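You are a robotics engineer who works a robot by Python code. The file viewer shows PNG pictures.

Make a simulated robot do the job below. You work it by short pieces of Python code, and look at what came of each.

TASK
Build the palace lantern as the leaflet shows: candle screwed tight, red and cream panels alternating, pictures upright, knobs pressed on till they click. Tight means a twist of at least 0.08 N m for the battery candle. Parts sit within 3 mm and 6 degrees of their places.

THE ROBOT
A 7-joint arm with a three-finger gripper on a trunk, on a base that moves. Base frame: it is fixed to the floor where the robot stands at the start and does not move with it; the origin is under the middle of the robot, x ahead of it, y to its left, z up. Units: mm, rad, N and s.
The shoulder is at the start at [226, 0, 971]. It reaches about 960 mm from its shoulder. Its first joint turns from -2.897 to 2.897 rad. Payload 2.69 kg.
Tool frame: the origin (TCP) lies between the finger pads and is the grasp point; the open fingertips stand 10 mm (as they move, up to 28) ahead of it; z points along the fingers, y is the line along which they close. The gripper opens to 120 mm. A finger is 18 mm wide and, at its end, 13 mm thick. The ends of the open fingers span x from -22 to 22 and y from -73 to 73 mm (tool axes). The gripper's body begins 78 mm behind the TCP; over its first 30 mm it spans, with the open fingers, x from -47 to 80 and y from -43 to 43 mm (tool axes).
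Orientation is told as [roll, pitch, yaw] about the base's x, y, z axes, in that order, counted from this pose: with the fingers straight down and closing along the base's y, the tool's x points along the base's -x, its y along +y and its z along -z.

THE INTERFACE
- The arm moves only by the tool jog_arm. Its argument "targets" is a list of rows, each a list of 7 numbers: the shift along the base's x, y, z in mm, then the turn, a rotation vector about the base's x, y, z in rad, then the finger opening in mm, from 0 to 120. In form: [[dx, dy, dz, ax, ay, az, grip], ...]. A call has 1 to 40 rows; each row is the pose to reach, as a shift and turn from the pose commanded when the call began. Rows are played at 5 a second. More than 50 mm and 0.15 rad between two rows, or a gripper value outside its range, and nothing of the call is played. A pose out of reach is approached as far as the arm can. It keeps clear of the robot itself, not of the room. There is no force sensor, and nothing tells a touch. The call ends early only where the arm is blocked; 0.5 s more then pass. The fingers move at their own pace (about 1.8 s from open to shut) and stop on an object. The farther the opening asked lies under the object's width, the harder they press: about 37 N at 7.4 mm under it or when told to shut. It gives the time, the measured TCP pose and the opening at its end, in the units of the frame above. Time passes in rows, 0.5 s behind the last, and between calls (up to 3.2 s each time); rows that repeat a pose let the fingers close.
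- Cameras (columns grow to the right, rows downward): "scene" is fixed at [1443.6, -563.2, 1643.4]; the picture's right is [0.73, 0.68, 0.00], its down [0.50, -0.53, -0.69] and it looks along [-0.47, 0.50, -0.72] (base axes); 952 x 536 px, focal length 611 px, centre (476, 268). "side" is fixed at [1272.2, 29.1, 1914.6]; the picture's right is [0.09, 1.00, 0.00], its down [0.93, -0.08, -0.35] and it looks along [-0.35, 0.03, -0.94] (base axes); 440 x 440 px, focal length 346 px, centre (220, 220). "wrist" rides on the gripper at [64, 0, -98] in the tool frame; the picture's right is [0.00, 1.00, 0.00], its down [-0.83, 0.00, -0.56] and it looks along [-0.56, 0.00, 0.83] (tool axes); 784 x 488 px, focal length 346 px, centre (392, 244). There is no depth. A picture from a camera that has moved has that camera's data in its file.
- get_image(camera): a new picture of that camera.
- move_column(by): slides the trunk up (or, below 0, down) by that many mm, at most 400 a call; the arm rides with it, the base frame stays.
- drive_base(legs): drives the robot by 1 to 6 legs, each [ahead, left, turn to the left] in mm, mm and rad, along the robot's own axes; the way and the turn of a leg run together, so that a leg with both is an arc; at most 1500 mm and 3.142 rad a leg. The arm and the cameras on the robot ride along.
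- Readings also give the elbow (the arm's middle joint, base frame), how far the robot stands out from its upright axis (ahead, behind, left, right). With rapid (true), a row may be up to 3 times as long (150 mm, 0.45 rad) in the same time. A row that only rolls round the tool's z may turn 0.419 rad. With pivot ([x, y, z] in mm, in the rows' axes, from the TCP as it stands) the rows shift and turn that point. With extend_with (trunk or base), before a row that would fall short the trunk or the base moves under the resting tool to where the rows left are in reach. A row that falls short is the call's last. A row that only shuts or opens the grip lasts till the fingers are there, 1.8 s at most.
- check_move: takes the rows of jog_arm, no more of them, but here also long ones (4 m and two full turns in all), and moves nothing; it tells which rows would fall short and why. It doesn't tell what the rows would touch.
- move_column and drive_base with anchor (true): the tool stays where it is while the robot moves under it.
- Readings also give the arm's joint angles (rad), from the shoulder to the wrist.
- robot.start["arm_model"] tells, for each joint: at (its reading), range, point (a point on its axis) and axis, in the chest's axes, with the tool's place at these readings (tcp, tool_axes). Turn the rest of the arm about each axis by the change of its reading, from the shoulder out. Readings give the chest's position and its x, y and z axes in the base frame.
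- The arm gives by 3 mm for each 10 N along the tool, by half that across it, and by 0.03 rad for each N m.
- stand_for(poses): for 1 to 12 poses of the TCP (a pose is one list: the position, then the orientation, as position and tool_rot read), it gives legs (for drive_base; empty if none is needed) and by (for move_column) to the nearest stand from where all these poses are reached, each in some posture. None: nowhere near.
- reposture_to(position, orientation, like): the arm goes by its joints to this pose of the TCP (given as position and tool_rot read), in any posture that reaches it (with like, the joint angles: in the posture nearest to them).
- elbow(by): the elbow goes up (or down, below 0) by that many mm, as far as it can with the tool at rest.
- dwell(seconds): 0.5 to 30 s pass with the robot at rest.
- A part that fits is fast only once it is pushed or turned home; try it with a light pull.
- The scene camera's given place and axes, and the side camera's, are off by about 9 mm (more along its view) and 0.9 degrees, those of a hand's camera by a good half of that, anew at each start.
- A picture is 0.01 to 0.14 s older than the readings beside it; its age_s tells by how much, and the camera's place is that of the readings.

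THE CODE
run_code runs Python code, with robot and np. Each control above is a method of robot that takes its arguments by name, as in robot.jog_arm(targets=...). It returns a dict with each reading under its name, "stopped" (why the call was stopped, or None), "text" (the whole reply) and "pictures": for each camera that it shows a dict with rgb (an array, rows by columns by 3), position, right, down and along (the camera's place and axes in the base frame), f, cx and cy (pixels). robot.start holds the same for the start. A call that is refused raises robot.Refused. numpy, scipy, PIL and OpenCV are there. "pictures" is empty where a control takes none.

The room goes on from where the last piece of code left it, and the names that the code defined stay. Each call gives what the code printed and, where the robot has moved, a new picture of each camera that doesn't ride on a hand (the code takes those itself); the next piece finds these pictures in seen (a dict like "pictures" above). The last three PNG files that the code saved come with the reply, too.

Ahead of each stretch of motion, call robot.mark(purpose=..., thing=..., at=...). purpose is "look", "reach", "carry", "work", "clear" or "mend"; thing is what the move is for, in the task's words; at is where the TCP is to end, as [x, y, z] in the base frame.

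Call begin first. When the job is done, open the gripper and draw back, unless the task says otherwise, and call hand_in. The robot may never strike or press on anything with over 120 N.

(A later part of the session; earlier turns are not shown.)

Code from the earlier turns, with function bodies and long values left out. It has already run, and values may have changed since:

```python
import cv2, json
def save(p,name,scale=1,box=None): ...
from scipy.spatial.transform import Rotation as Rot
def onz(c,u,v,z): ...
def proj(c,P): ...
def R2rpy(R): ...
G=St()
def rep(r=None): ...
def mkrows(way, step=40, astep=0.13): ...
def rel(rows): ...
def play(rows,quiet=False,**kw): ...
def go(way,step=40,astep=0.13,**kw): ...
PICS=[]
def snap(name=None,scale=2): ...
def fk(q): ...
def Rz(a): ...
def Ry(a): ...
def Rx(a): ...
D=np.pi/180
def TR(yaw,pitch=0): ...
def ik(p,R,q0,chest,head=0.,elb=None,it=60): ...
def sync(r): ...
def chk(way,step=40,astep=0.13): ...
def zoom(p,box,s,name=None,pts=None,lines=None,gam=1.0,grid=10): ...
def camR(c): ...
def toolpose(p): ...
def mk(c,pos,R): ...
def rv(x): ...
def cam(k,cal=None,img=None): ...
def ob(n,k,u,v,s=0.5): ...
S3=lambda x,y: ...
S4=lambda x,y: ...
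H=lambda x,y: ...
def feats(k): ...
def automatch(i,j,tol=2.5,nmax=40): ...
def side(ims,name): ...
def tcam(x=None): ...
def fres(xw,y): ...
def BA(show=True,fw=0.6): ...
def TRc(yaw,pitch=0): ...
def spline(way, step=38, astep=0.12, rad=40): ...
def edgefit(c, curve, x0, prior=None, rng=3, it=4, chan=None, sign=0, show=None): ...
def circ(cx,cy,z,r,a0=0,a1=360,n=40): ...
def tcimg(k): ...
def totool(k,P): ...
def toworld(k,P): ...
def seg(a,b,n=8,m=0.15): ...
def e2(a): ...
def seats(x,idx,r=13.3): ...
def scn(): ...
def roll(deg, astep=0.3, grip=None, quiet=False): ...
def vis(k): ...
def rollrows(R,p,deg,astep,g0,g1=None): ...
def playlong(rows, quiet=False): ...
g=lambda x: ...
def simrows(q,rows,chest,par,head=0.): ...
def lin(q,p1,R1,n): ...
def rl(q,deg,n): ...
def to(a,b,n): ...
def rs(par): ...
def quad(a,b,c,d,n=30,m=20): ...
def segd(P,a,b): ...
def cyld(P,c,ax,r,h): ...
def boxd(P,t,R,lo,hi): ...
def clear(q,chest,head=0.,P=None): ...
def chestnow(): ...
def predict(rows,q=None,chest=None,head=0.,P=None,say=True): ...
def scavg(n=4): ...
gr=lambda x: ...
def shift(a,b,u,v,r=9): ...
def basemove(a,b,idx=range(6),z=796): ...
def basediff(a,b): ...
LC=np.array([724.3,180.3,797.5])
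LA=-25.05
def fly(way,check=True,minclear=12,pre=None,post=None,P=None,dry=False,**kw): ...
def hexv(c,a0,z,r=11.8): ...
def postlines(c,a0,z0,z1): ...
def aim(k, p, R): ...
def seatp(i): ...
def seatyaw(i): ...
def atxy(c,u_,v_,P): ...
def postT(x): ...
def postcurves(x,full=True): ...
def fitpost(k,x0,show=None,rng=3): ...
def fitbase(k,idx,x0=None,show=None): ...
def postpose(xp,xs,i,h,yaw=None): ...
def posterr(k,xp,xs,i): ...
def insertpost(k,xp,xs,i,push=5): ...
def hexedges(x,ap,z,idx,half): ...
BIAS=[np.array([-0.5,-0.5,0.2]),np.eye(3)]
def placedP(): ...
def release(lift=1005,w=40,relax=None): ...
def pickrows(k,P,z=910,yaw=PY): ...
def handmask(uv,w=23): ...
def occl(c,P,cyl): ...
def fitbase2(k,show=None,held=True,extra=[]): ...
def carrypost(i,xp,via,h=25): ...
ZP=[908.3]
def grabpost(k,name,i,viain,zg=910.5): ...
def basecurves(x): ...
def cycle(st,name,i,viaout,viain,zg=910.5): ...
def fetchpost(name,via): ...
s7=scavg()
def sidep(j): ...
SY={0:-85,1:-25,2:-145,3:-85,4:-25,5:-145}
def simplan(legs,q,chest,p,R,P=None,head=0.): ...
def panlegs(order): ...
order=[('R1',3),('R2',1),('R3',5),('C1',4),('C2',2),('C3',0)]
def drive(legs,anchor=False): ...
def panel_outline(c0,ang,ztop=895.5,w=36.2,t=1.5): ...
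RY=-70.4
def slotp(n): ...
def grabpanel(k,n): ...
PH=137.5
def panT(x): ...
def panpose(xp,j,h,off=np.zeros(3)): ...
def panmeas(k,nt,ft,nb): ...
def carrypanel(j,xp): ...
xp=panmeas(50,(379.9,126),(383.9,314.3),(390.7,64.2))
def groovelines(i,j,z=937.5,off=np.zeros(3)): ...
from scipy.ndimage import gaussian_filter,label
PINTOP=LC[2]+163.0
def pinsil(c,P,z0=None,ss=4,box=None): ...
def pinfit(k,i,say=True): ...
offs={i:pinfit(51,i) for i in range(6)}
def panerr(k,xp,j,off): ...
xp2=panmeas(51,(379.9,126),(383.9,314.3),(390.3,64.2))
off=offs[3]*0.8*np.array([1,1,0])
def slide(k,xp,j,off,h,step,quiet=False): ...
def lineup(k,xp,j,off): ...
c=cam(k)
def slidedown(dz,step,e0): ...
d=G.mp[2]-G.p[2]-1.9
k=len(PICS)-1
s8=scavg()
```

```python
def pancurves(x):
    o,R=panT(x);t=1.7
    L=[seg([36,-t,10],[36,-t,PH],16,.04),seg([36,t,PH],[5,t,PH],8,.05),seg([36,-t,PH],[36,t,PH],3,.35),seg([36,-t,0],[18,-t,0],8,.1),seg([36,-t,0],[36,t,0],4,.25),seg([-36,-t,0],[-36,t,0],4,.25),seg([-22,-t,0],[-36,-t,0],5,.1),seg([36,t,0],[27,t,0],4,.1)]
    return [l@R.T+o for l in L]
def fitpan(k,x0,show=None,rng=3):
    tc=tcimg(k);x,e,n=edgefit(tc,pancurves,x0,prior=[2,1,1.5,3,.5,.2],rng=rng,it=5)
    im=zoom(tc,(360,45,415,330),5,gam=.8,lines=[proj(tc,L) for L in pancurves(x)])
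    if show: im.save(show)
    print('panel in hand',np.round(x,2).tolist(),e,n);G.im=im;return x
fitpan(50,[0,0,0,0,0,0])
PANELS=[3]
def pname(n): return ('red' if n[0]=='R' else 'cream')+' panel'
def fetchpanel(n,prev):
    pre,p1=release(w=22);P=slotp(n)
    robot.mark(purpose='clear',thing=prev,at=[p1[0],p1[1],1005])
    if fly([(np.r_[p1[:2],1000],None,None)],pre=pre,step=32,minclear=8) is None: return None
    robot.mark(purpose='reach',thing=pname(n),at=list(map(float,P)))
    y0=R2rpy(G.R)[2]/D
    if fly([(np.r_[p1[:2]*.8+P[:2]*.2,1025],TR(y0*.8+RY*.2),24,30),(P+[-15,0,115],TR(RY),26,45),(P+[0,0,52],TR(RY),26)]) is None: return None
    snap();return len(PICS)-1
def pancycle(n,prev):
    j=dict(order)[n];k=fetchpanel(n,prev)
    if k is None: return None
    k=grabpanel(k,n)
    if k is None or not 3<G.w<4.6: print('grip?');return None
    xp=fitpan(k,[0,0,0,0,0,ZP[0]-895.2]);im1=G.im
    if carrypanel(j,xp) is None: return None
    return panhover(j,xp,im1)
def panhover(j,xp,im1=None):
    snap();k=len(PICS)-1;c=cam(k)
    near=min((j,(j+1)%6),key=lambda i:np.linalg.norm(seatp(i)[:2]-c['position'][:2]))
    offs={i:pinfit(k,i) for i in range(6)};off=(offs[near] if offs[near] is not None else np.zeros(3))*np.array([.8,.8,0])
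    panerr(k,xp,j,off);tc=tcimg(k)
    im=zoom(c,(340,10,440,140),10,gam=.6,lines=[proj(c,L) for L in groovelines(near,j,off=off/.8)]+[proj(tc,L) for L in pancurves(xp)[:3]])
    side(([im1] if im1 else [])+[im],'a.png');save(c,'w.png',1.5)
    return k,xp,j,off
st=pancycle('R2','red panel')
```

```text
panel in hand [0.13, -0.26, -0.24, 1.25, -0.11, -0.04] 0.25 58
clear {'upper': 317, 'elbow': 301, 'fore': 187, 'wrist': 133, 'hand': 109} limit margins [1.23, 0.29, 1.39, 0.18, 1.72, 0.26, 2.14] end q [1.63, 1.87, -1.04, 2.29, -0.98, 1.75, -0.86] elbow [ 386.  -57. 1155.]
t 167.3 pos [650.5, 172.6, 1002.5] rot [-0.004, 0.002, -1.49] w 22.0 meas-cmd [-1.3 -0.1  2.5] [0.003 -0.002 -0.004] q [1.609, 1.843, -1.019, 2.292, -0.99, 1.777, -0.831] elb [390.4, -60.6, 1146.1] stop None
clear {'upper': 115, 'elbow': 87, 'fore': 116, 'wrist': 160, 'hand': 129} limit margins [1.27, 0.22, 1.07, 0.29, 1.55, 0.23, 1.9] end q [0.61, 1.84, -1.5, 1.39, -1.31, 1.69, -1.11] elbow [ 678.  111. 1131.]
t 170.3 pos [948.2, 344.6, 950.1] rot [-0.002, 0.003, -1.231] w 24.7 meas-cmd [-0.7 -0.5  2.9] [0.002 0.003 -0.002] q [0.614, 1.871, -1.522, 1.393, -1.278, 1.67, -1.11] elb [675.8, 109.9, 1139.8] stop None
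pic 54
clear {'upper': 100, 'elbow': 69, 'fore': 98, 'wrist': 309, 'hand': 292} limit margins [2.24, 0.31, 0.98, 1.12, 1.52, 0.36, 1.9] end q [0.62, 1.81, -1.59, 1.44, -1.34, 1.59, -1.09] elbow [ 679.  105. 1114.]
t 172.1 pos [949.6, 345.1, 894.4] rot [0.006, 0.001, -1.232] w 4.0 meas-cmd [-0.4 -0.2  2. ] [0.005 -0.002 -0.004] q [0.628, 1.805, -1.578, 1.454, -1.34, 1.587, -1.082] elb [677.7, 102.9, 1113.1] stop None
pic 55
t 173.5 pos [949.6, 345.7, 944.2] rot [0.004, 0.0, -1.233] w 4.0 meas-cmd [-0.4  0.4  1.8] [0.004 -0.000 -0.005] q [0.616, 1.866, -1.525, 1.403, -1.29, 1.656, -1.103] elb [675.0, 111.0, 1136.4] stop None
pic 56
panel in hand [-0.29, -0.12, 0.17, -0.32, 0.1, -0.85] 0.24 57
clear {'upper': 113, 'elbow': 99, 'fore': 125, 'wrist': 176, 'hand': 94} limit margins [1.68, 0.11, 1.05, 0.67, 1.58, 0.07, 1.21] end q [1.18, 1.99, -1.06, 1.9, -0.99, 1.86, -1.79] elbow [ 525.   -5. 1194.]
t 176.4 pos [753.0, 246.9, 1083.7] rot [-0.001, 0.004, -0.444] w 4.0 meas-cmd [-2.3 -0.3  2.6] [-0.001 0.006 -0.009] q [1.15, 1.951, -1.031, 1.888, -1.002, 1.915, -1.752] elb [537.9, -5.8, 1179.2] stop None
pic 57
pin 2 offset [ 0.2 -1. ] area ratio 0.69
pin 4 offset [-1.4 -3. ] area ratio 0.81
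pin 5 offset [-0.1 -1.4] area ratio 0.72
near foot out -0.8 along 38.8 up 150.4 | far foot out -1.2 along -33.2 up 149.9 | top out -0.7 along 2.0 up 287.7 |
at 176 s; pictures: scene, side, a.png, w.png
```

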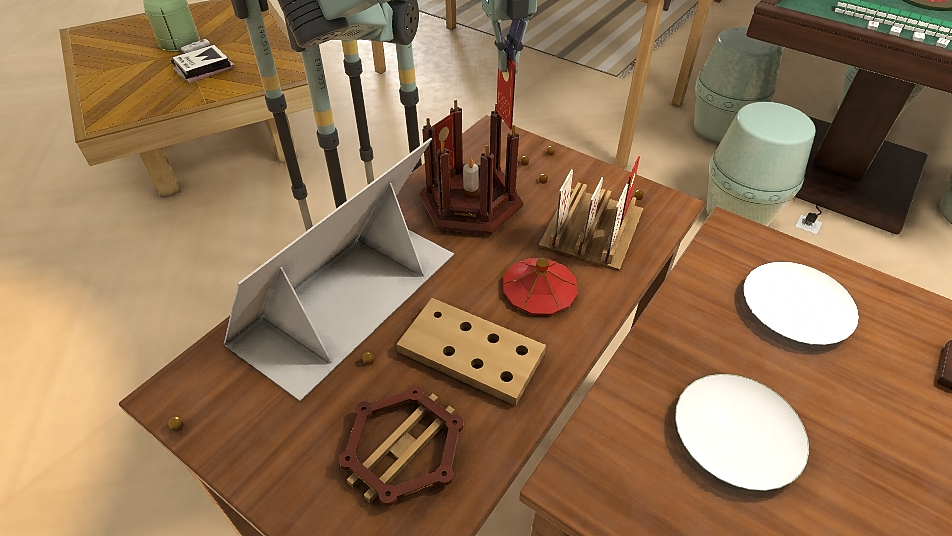

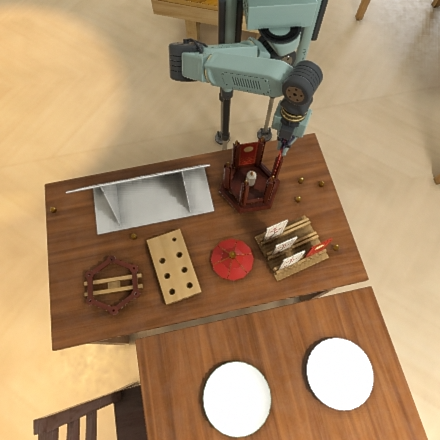

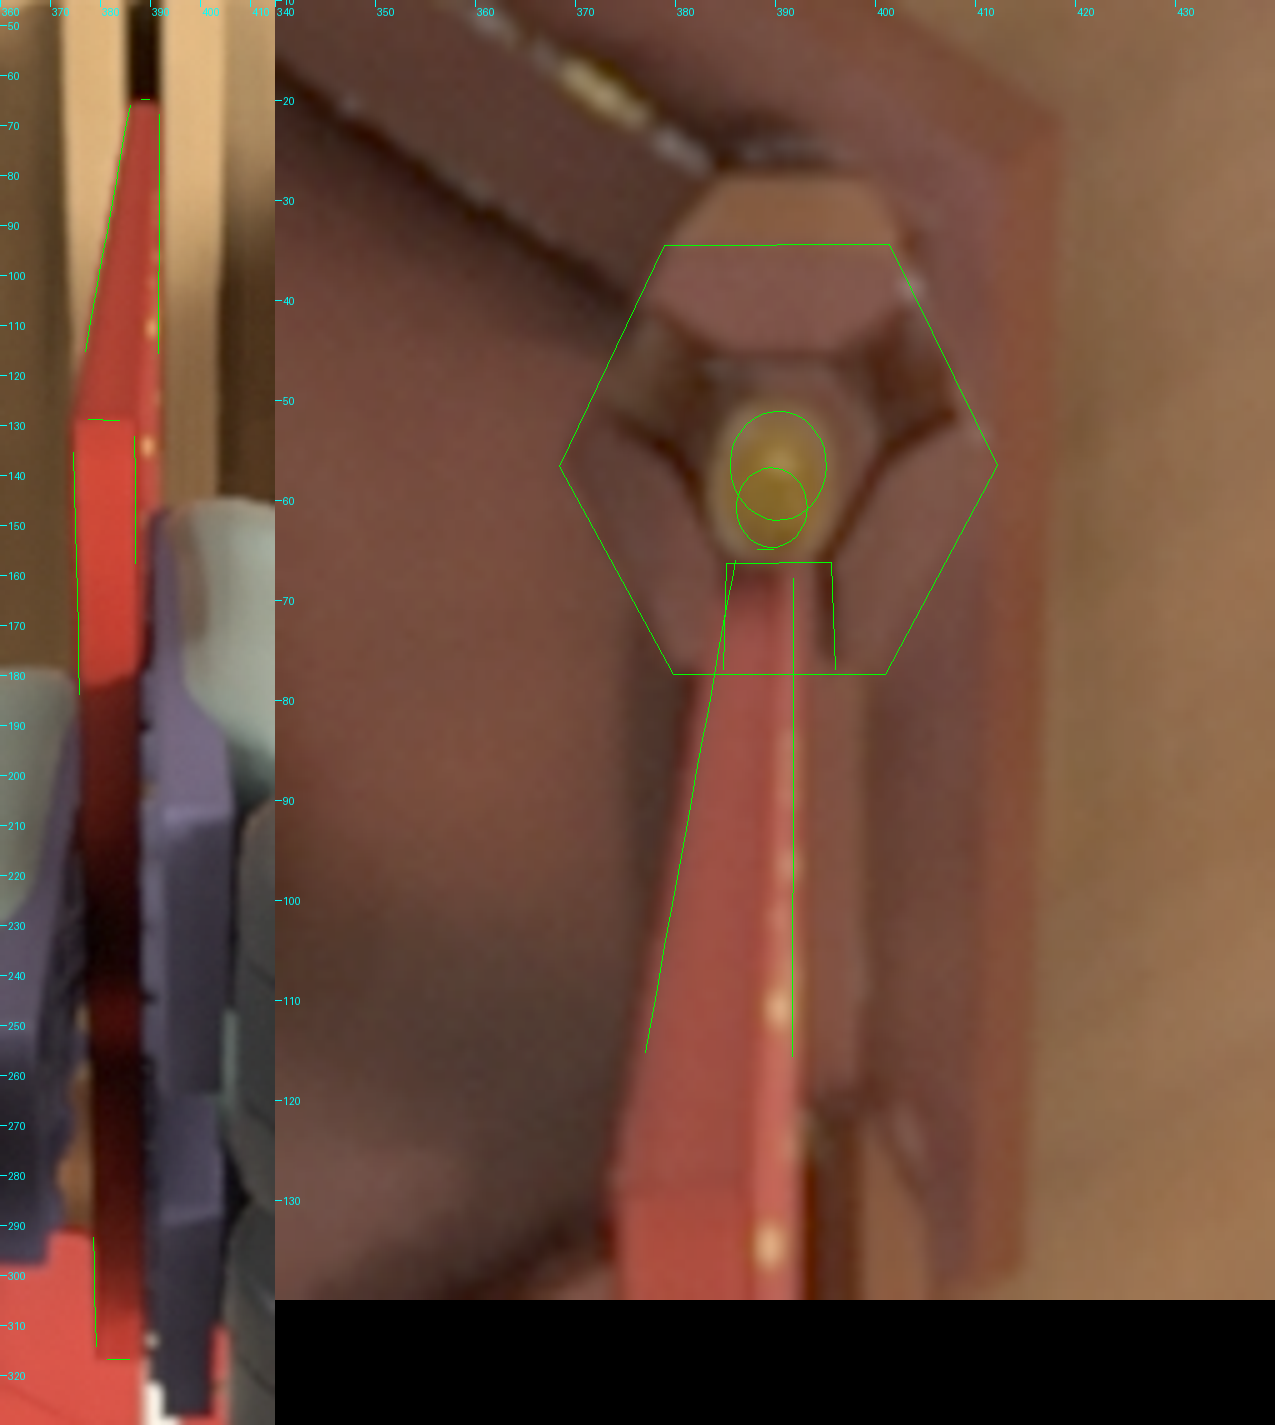

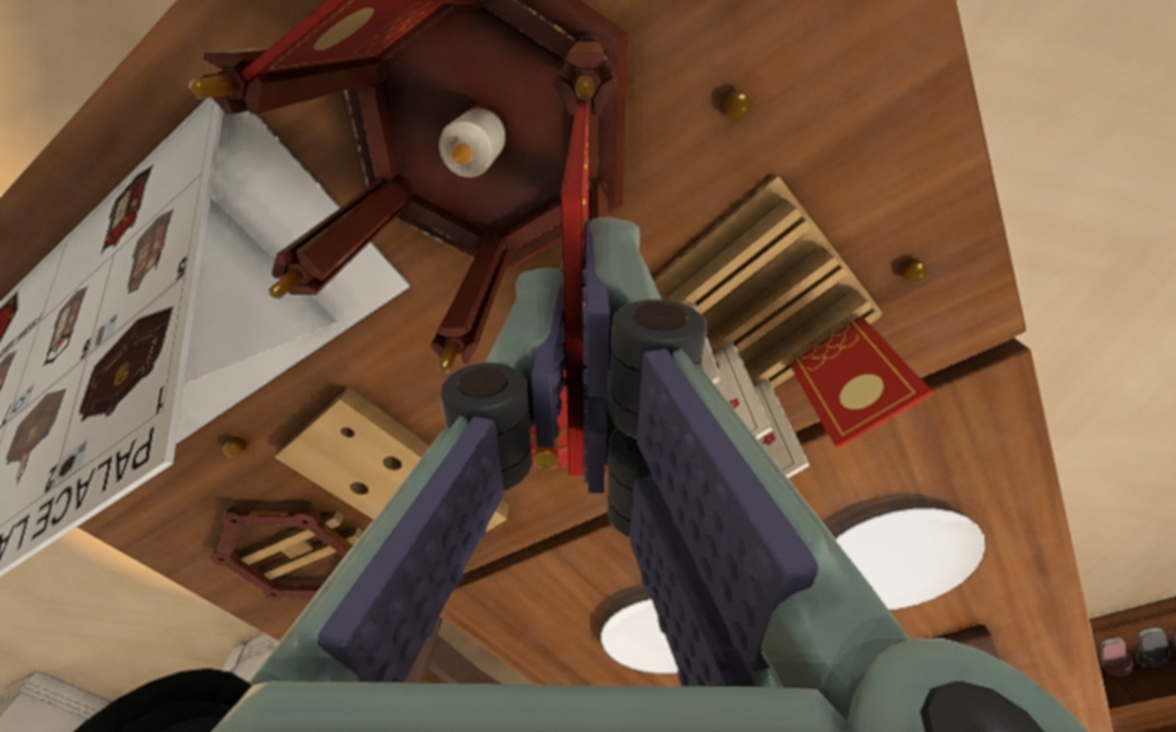

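```python
BIAS[0]=np.array([-1.2,-0.1,2.0])
def carrypanel(j,xp):
    p0=G.p.copy();p,R=panpose(xp,j,148);p=p-BIAS[0];top=np.r_[p[:2],1116]
    mid=np.r_[p0[:2]*.75+p[:2]*.25,1110]
    Rm=TR((RY*.7+SY[j]*.3))
    return fly([(np.r_[p0[:2],1058],None,None,30),(mid,Rm,None,40),(top,R,None,12),(p,R,None)],P=placedP())
def paninsert(st,name):
    k,xp,j,off=st
    d=lineup(k,xp,j,off)
    if d>2: snap('w.png');return False
    snap();k2=len(PICS)-1;panerr(k2,xp,j,off);G.im2=zoom(cam(k2),(350,20,430,110),8,gam=.6)
    pa,Ra=aim(k,*panpose(xp,j,0,off));pb,Rb=aim(k2,*panpose(xp,j,0,off));p1=(pa+pb)/2
    robot.mark(purpose='work',thing=name,at=list(map(float,p1)))
    go([(p1+[0,0,8],None,None,14),(p1-[0,0,3],None,None,4)]);h=G.mp[2]-PH-xp[5]-LC[2];print('foot height %.1f'%h)
    snap();G.im3=zoom(cam(len(PICS)-1),(310,10,460,400),2.5,gam=.7,grid=0);side([G.im2,G.im3],'b.png')
    if -1.5<h<2.3 and not G.last['stopped']: PANELS.append(j);return True
    return False
if paninsert(st,'red panel'): st=pancycle('R3','red panel')
```

```text
t 177.6 pos [756.5, 247.9, 1072.7] rot [0.009, -0.022, -0.436] w 4.0 meas-cmd [-0.9  0.9  8.7] [-0.002 -0.015 -0.006] q [1.166, 1.941, -1.04, 1.927, -1.033, 1.878, -1.758] elb [532.6, -9.0, 1173.8] stop None
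give 5.6
pic 58
at 178 s; pictures: scene, side, w.png
```

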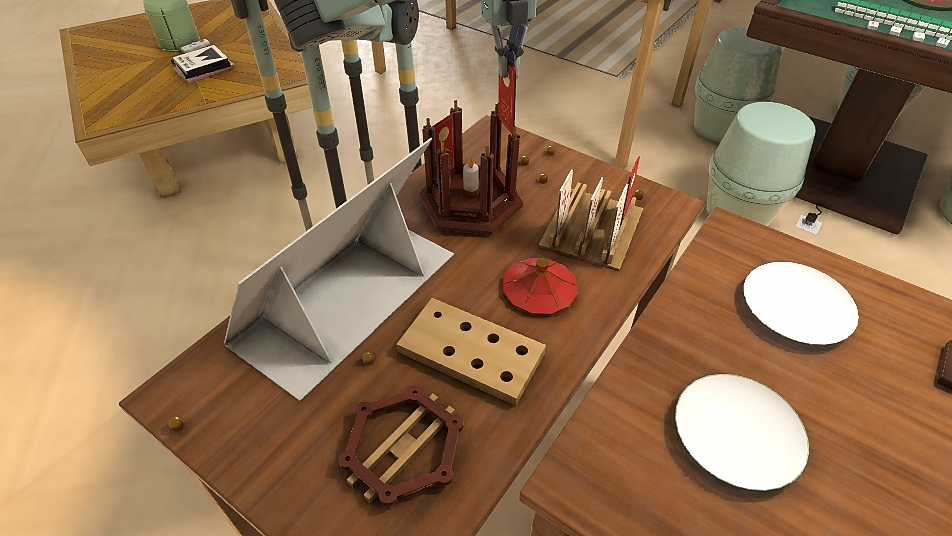

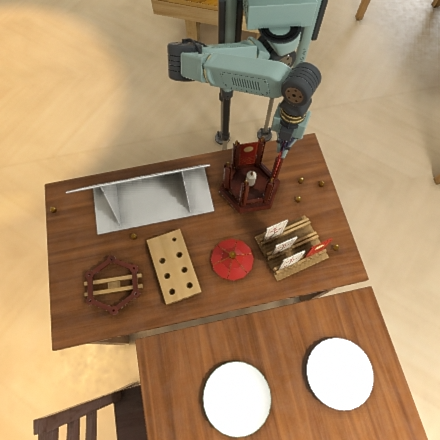

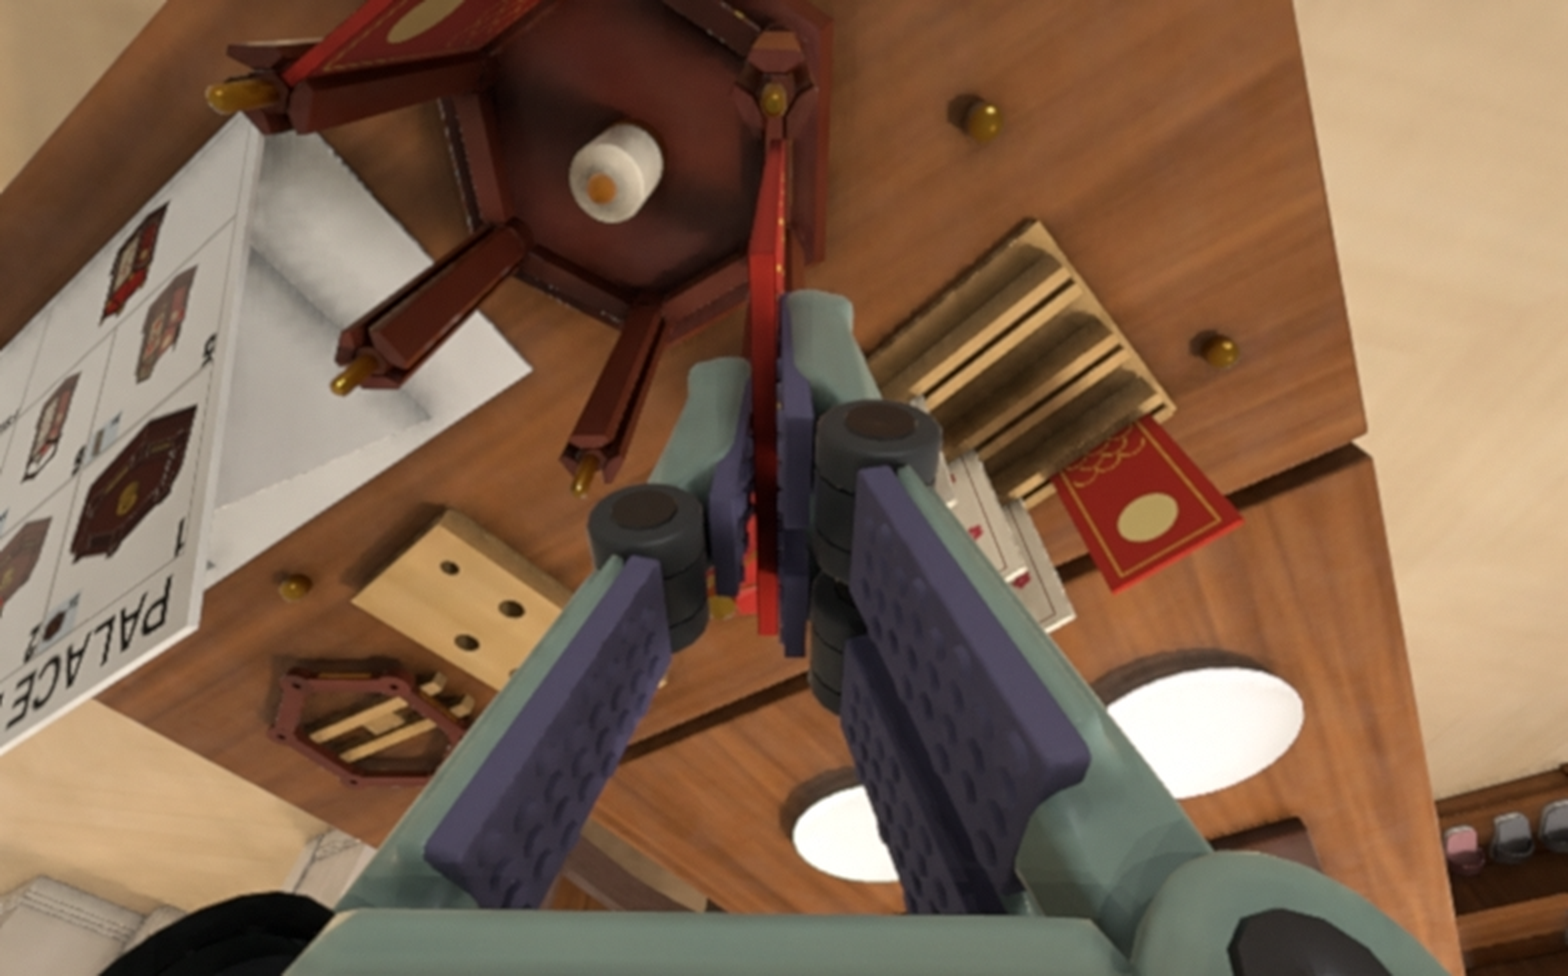

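```python
robot.mark(purpose='mend',thing='red panel',at=[755,247,1080])
go([(G.p+[0,0,14],None,None,7)])
snap();k=len(PICS)-1
xp=fitpan(k,st[1]+[0,0,-2,0,0,0],rng=4);im1=G.im
st=panhover(1,xp,im1)
s9=scavg();zoom(s9,(470,85,540,165),10,'b.png',gam=.7,pts=proj(cam('sc'),[np.r_[seatp(i)[:2],PINTOP] for i in range(6)]))
```

```text
t 178.5 pos [755.1, 245.7, 1079.0] rot [0.006, -0.003, -0.434] w 4.0 meas-cmd [-2.3 -1.3  1. ] [0.003 0.003 -0.004] q [1.155, 1.95, -1.035, 1.897, -1.014, 1.901, -1.765] elb [534.9, -5.2, 1179.7] stop None
pic 59
panel in hand [0.25, -0.17, -4.27, -1.33, 0.14, -0.85] 0.27 49
pic 60
pin 2 offset [-0.7 -1.3] area ratio 0.68
pin 4 offset [-1.7 -1.2] area ratio 0.95
pin 5 offset [-1.  -1.4] area ratio 0.61
near foot out -0.6 along 31.2 up 144.3 | far foot out -0.4 along -40.7 up 146.8 | top out -0.0 along 0.2 up 283.0 |
at 178 s; pictures: scene, side, a.png, w.png, b.png
```

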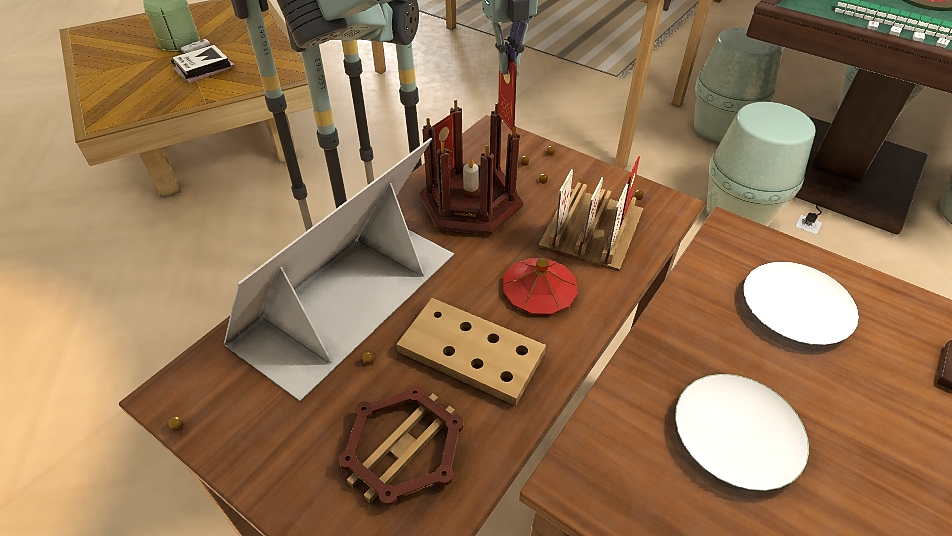

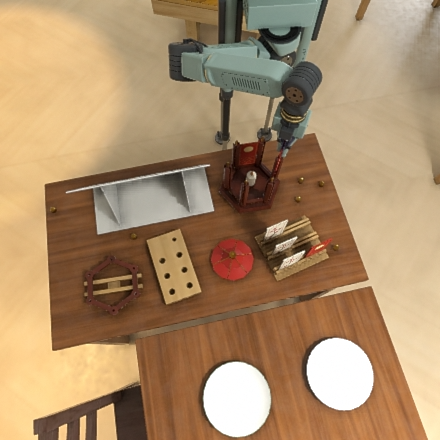

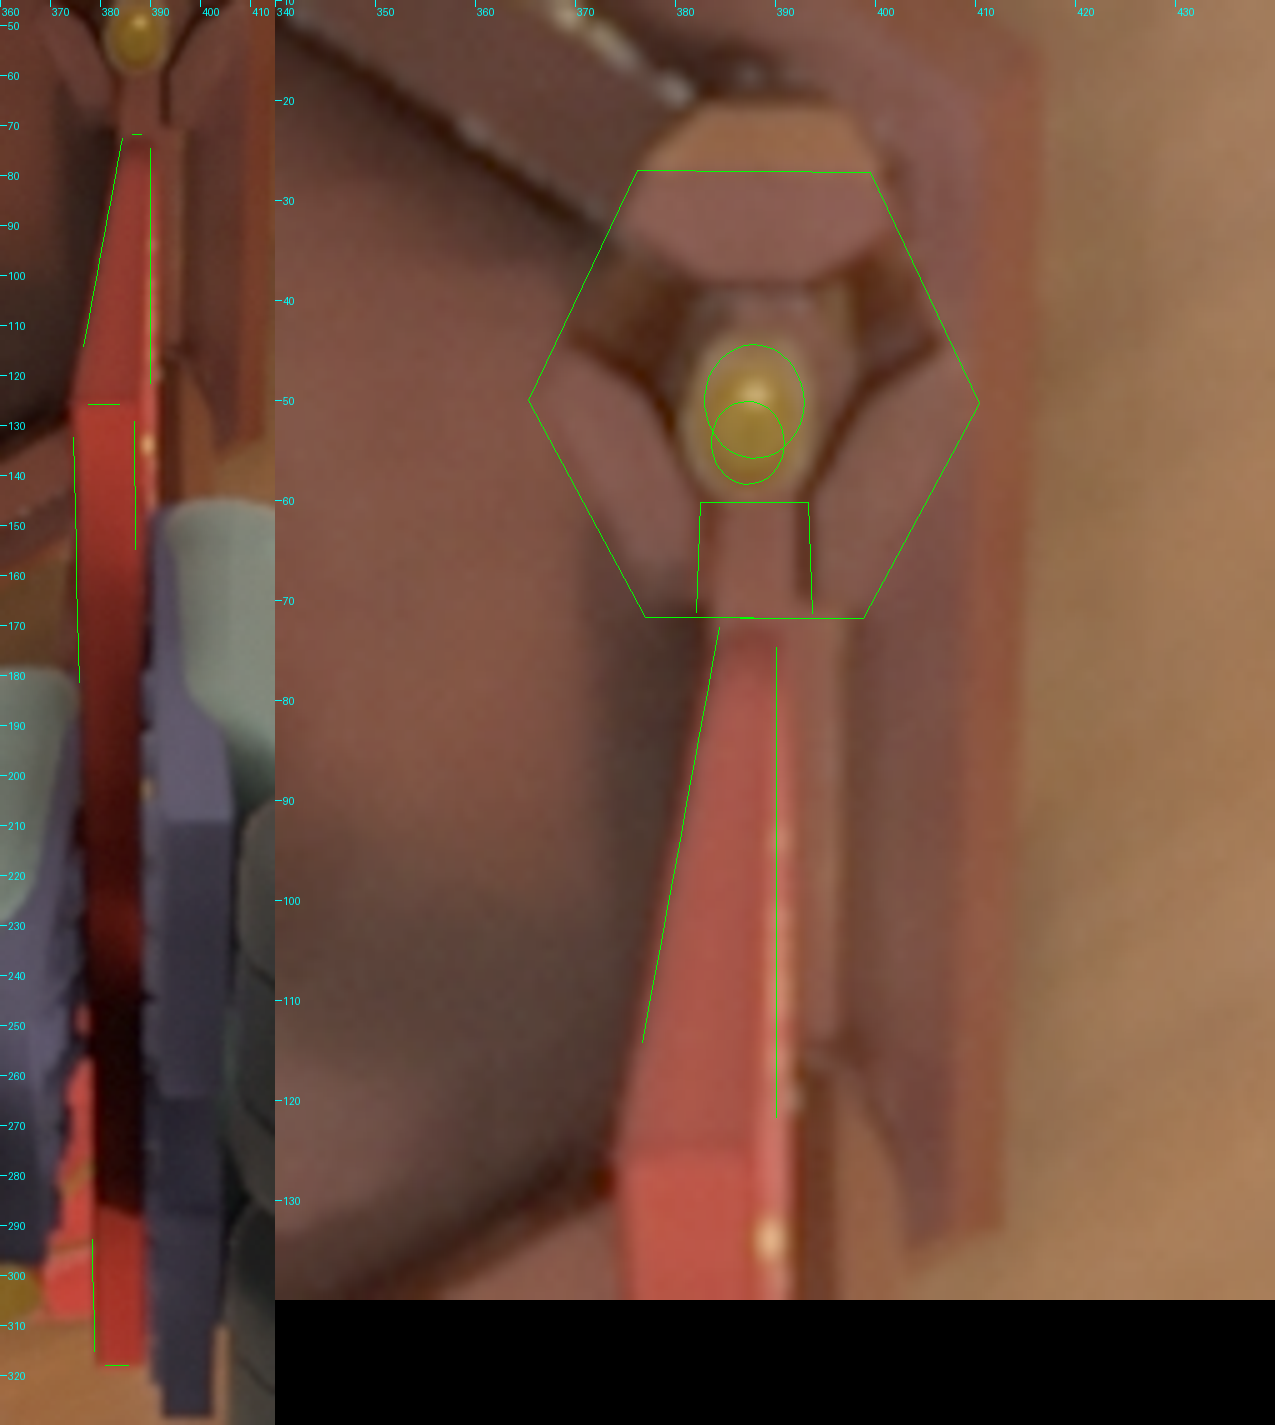

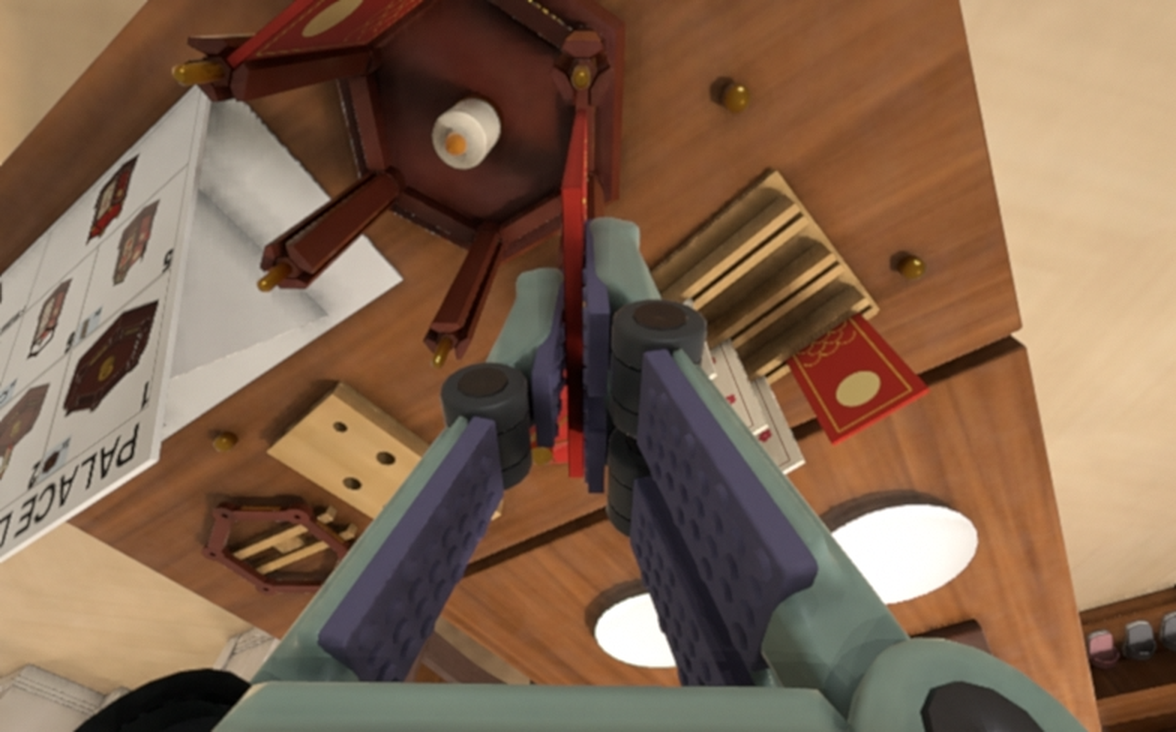

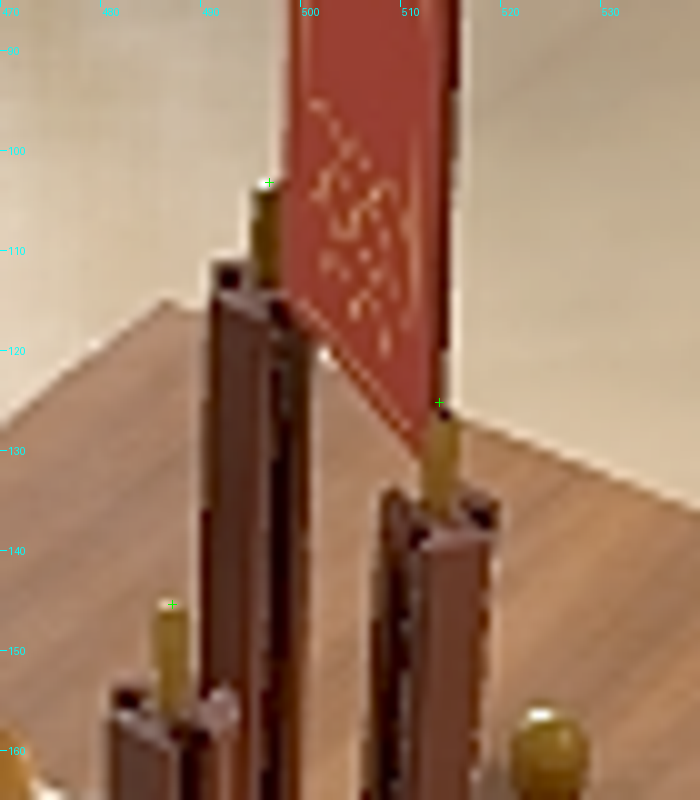

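```python
LC=np.array([723.9,179.6,797.5])
def footerr(k,xp,j,off):
    o,Rp=panT(xp);d=toworld(k,o+Rp@[0,0,PH])-sidep(j)-off;return d
def look(j,xp):
    snap();k=len(PICS)-1;c=cam(k)
    near=min((j,(j+1)%6),key=lambda i:np.linalg.norm(seatp(i)[:2]-c['position'][:2]))
    o=pinfit(k,near);off=(o if o is not None else np.zeros(3))*np.array([1,1,0]);panerr(k,xp,j,off);tc=tcimg(k)
    G.iml=zoom(c,(355,15,425,115),9,gam=.6,lines=[proj(c,L) for L in groovelines(near,j,off=off)]+[proj(tc,L) for L in pancurves(xp)[:3]])
    return k,off,footerr(k,xp,j,off)
def enter(k,xp,j,off,tries=3):
    ims=[];p1,R1=aim(k,*panpose(xp,j,144,off));go([(p1,R1,None,5)])
    for t in range(tries):
        k,off,d=look(j,xp);ims.append(G.iml);al,ou=d@e2(LA+120+60*j),d@e2(LA+30+60*j)
        if abs(al)<0.65 and abs(ou)<1.0: break
        if t==tries-1: side(ims,'b.png');print('not lined up');return None
        go([(G.p-np.r_[d[:2]*0.85,d[2]-143],None,None,5)])
    e0=cam(k)['tp'][2]-G.p[2]
    go([(G.p-np.r_[d[:2]*0.5,d[2]-135],None,None,3)]);g=G.mp[2]-G.p[2]-e0;print('give %.1f'%g)
    k2,off2,d2=look(j,xp);ims.append(G.iml);side(ims,'b.png')
    if d2[2]>137.3: print('blocked');return None
    return k2,off
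def slidehome(k,xp,j,off,name):
    p1,R1=aim(k,*panpose(xp,j,0,off));p1[:2]=(p1[:2]+G.p[:2])/2
    robot.mark(purpose='work',thing=name,at=list(map(float,p1)))
    go([(p1+[0,0,8],None,None,14),(p1-[0,0,2.5],None,None,4)]);h=G.mp[2]-PH-xp[5]-LC[2];print('foot height %.1f'%h)
    snap();zoom(cam(len(PICS)-1),(250,10,520,400),2.5,'c.png',gam=.7,grid=0)
    if -1.5<h<2.3 and not G.last['stopped']: PANELS.append(j);return True
    return False
off=pinfit(60,2)*[1,1,0]
e=enter(60,xp,1,off)
if e: slidehome(e[0],xp,1,e[1],'red panel')
```

```text
pin 2 offset [-0.3 -0.6] area ratio 0.68
t 179.0 pos [755.9, 246.0, 1078.8] rot [0.013, 0.031, -0.434] w 4.0 meas-cmd [-1.5 -0.6  2.3] [0.005 0.000 -0.001] q [1.147, 1.941, -1.045, 1.876, -0.995, 1.909, -1.77] elb [540.0, -6.7, 1175.7] stop None
pic 61
pin 2 offset [0.2 0.5] area ratio 0.71
near foot out 0.4 along 35.7 up 145.2 | far foot out 0.6 along -36.3 up 145.2 | top out 0.2 along -0.4 up 282.7 | 
t 180.1 pos [757.3, 246.0, 1068.4] rot [0.01, 0.03, -0.434] w 4.0 meas-cmd [ 0.2 -0.5  2.1] [0.002 0.000 -0.001] q [1.15, 1.925, -1.058, 1.899, -1.009, 1.895, -1.765] elb [537.1, -10.5, 1168.6] stop None
give -0.7
pic 62
pin 2 offset [ 0.9 -0.3] area ratio 0.72
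near foot out 0.0 along 35.5 up 134.1 | far foot out 0.2 along -36.5 up 134.2 | top out 0.1 along -0.4 up 271.7 | 
t 182.9 pos [756.1, 246.2, 934.9] rot [0.012, 0.032, -0.435] w 4.0 meas-cmd [-0.5 -0.7  5.2] [0.005 0.001 -0.002] q [1.192, 1.751, -1.278, 2.122, -1.229, 1.714, -1.721] elb [536.6, -32.7, 1107.1] stop None
foot height 0.8
pic 63
at 183 s; pictures: scene, side, b.png, c.png
```

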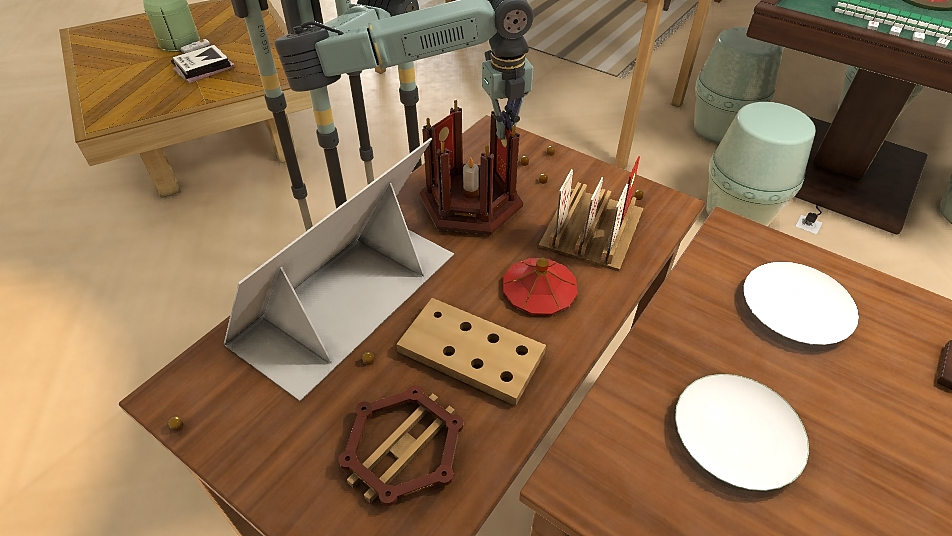

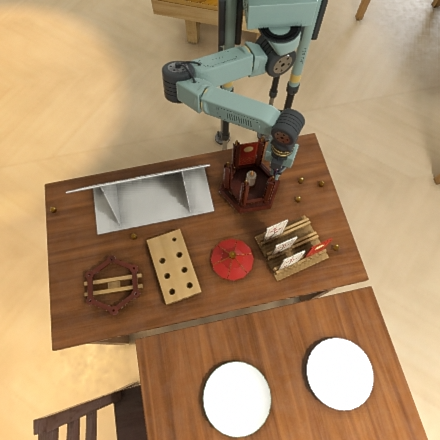

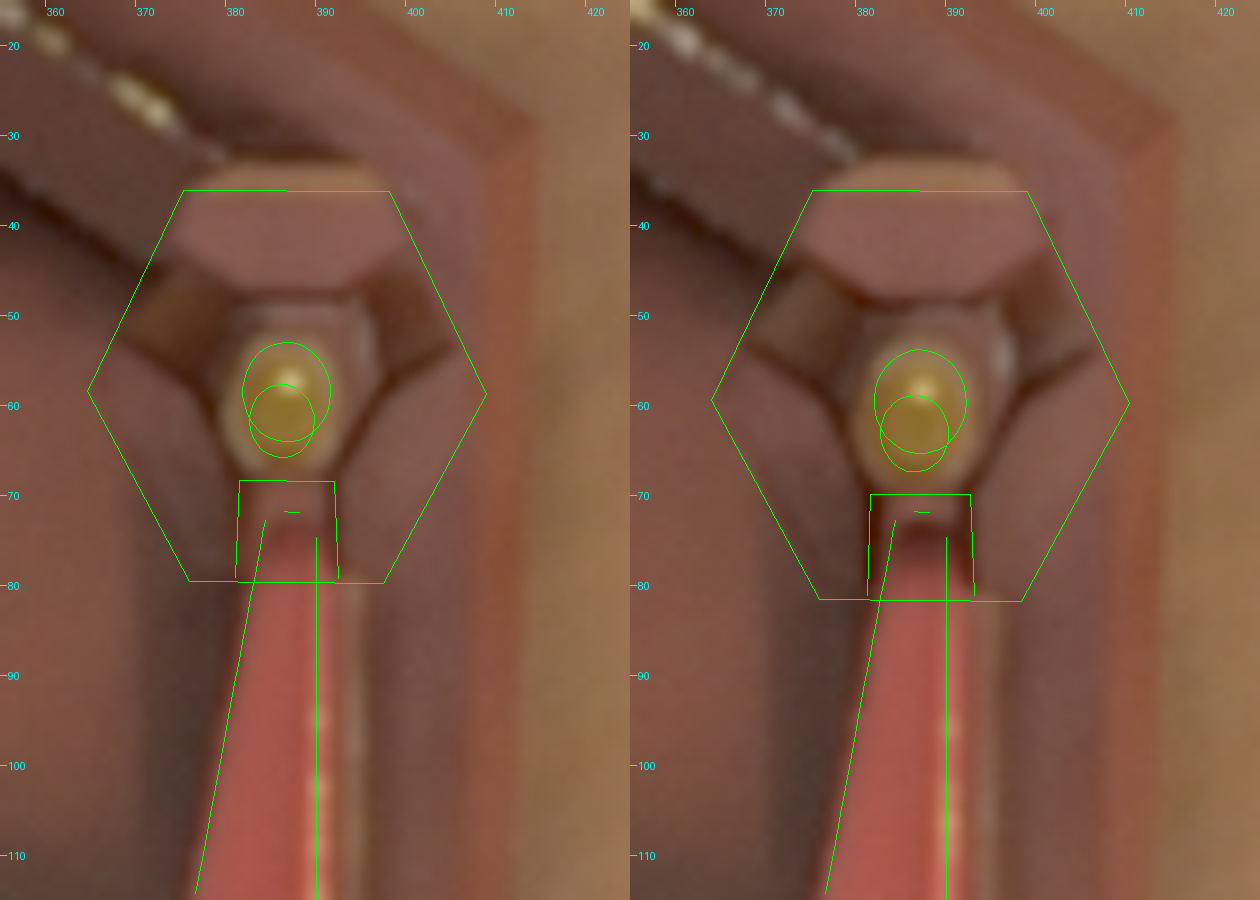

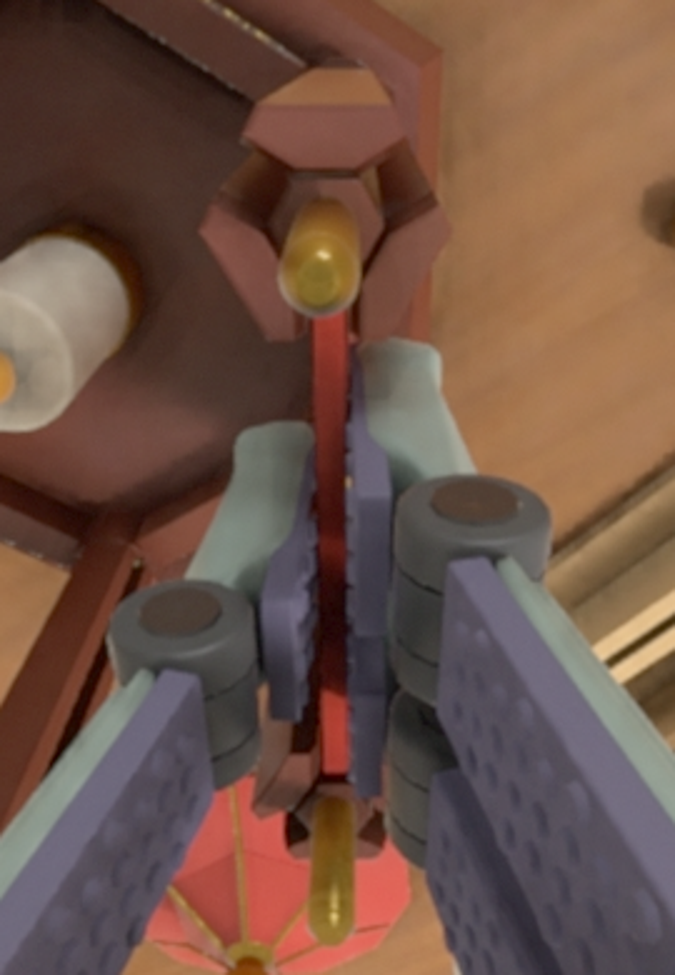

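```python
def carrypanel(j,xp):
    p0=G.p.copy();p,R=panpose(xp,j,146);p=p-BIAS[0];top=np.r_[p[:2],1116]
    mid=np.r_[p0[:2]*.75+p[:2]*.25,1110]
    Rm=TR((RY*.7+SY[j]*.3))
    return fly([(np.r_[p0[:2],1058],None,None,30),(mid,Rm,None,40),(top,R,None,12),(p,R,None)],P=placedP())
def enter(xp,j,tries=4):
    ims=[]
    for t in range(tries):
        k,off,d=look(j,xp);ims.append(G.iml);al,ou=d@e2(LA+120+60*j),d@e2(LA+30+60*j)
        p1,R1=aim(k,*panpose(xp,j,143,off));ev=Rot.from_matrix(R1@G.R.T).as_rotvec()
        if abs(al)<0.65 and abs(ou)<1.0 and abs(ev[2])<0.012: break
        if t==tries-1: side(ims[-2:],'b.png');print('not lined up');return None
        o,Rp=panT(xp);ft=o+Rp@[0,0,PH];Rn=rv(ev*[.5,.5,1] if t==0 else ev*[0,0,1])@G.R
        go([(G.p-np.r_[d[:2]*0.85,d[2]-143]+G.R@ft-Rn@ft,Rn,None,5)])
    e0=cam(k)['tp'][2]-G.p[2]
    go([(G.p-np.r_[d[:2]*0.5,d[2]-134],None,None,3)]);g=G.mp[2]-G.p[2]-e0;print('give %.1f'%g)
    k2,off2,d2=look(j,xp);ims.append(G.iml);side([G.im]+ims[-2:],'b.png')
    if d2[2]>136.2: print('blocked');return None
    return k2,off
def pancycle(n,prev):
    j=dict(order)[n];k=fetchpanel(n,prev)
    if k is None: return None
    k=grabpanel(k,n)
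    if k is None or not 3<G.w<4.6: print('grip?');return None
    xp=fitpan(k,[0,0,0,0,0,ZP[0]-895.2]);G.xp=xp
    if np.abs(xp[:5]).max()>3: G.im.save('b.png');return None
    if carrypanel(j,xp) is None: return None
    e=enter(xp,j)
    return e and slidehome(e[0],xp,j,e[1],pname(n))
print(pancycle('R3','red panel'))
```

```text
clear {'upper': 202, 'elbow': 169, 'fore': 130, 'wrist': 162, 'hand': 147} limit margins [1.67, 0.28, 1.28, 0.44, 1.63, 0.25, 1.24] end q [1.19, 1.88, -1.19, 2.03, -1.09, 1.75, -1.76] elbow [ 529.  -23. 1155.]
t 184.9 pos [755.6, 247.9, 1001.5] rot [0.014, 0.032, -0.435] w 22.0 meas-cmd [-1.   1.   1.5] [0.007 0.001 -0.002] q [1.175, 1.831, -1.154, 2.03, -1.107, 1.805, -1.737] elb [535.6, -27.0, 1139.5] stop None
clear {'upper': 134, 'elbow': 101, 'fore': 136, 'wrist': 190, 'hand': 162} limit margins [1.7, 0.21, 0.99, 0.56, 1.54, 0.23, 1.27] end q [0.44, 1.85, -1.57, 1.1, -1.32, 1.69, -1.23] elbow [ 703.  165. 1130.]
t 187.2 pos [998.9, 364.0, 948.3] rot [-0.002, 0.002, -1.236] w 25.1 meas-cmd [-1.9  0.6  1.1] [0.001 0.003 -0.007] q [0.44, 1.873, -1.602, 1.107, -1.283, 1.677, -1.229] elb [700.8, 166.3, 1135.0] stop None
pic 64
clear {'upper': 117, 'elbow': 83, 'fore': 119, 'wrist': 353, 'hand': 338} limit margins [2.4, 0.31, 0.92, 1.09, 1.54, 0.35, 1.77] end q [0.46, 1.81, -1.65, 1.16, -1.32, 1.6, -1.22] elbow [ 705.  158. 1111.]
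t 189.1 pos [1002.4, 362.0, 895.8] rot [-0.002, 0.001, -1.23] w 3.8 meas-cmd [-0.1 -1.   2.2] [0.002 0.004 -0.005] q [0.457, 1.806, -1.641, 1.159, -1.325, 1.602, -1.215] elb [705.4, 158.6, 1109.1] stop None
pic 65
t 190.4 pos [1001.1, 361.9, 944.8] rot [-0.002, 0.001, -1.23] w 3.8 meas-cmd [-1.4 -1.1  1.2] [0.002 0.004 -0.005] q [0.435, 1.868, -1.604, 1.096, -1.29, 1.677, -1.243] elb [701.4, 169.1, 1133.4] stop None
pic 66
panel in hand [-0.01, -0.16, 0.81, -0.1, 0.03, 1.01] 0.26 52
clear {'upper': 100, 'elbow': 107, 'fore': 138, 'wrist': 156, 'hand': 51} limit margins [1.46, 0.07, 0.97, 0.8, 1.58, 0.09, 1.68] end q [1.4, 2.01, -1.15, 1.76, -1.04, 1.86, -0.07] elbow [ 461.  -28. 1196.]
t 194.1 pos [764.7, 119.7, 1080.6] rot [0.0, -0.002, -2.537] w 3.8 meas-cmd [-2.7  0.5  0.6] [0.003 -0.003 -0.006] q [1.381, 1.963, -1.11, 1.77, -1.066, 1.906, -0.037] elb [468.4, -35.2, 1184.8] stop None
pic 67
pin 0 offset [-0.8  0.4] area ratio 0.68
near foot out 0.1 along 36.5 up 144.9 | far foot out -0.1 along -35.5 up 144.7 | top out 0.1 along -0.0 up 282.3 | 
t 195.4 pos [768.1, 118.7, 1070.4] rot [0.002, -0.002, -2.534] w 3.8 meas-cmd [ 0.9 -0.4  1.2] [0.001 -0.004 -0.003] q [1.386, 1.95, -1.122, 1.791, -1.08, 1.89, -0.035] elb [468.5, -37.9, 1177.4] stop None
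give 0.4
pic 68
pin 0 offset [0.4 0.3] area ratio 0.59
near foot out 0.7 along 37.4 up 135.0 | far foot out 0.6 along -34.6 up 134.7 | top out 0.5 along 0.9 up 272.4 | 
t 198.2 pos [765.6, 119.9, 935.1] rot [0.002, -0.001, -2.534] w 3.8 meas-cmd [-0.7  0.6  3.3] [0.002 -0.005 -0.003] q [1.429, 1.777, -1.319, 2.011, -1.276, 1.705, 0.021] elb [458.2, -61.3, 1111.5] stop None
foot height -0.9
pic 69
True
at 198 s; pictures: scene, side, b.png, c.png
```

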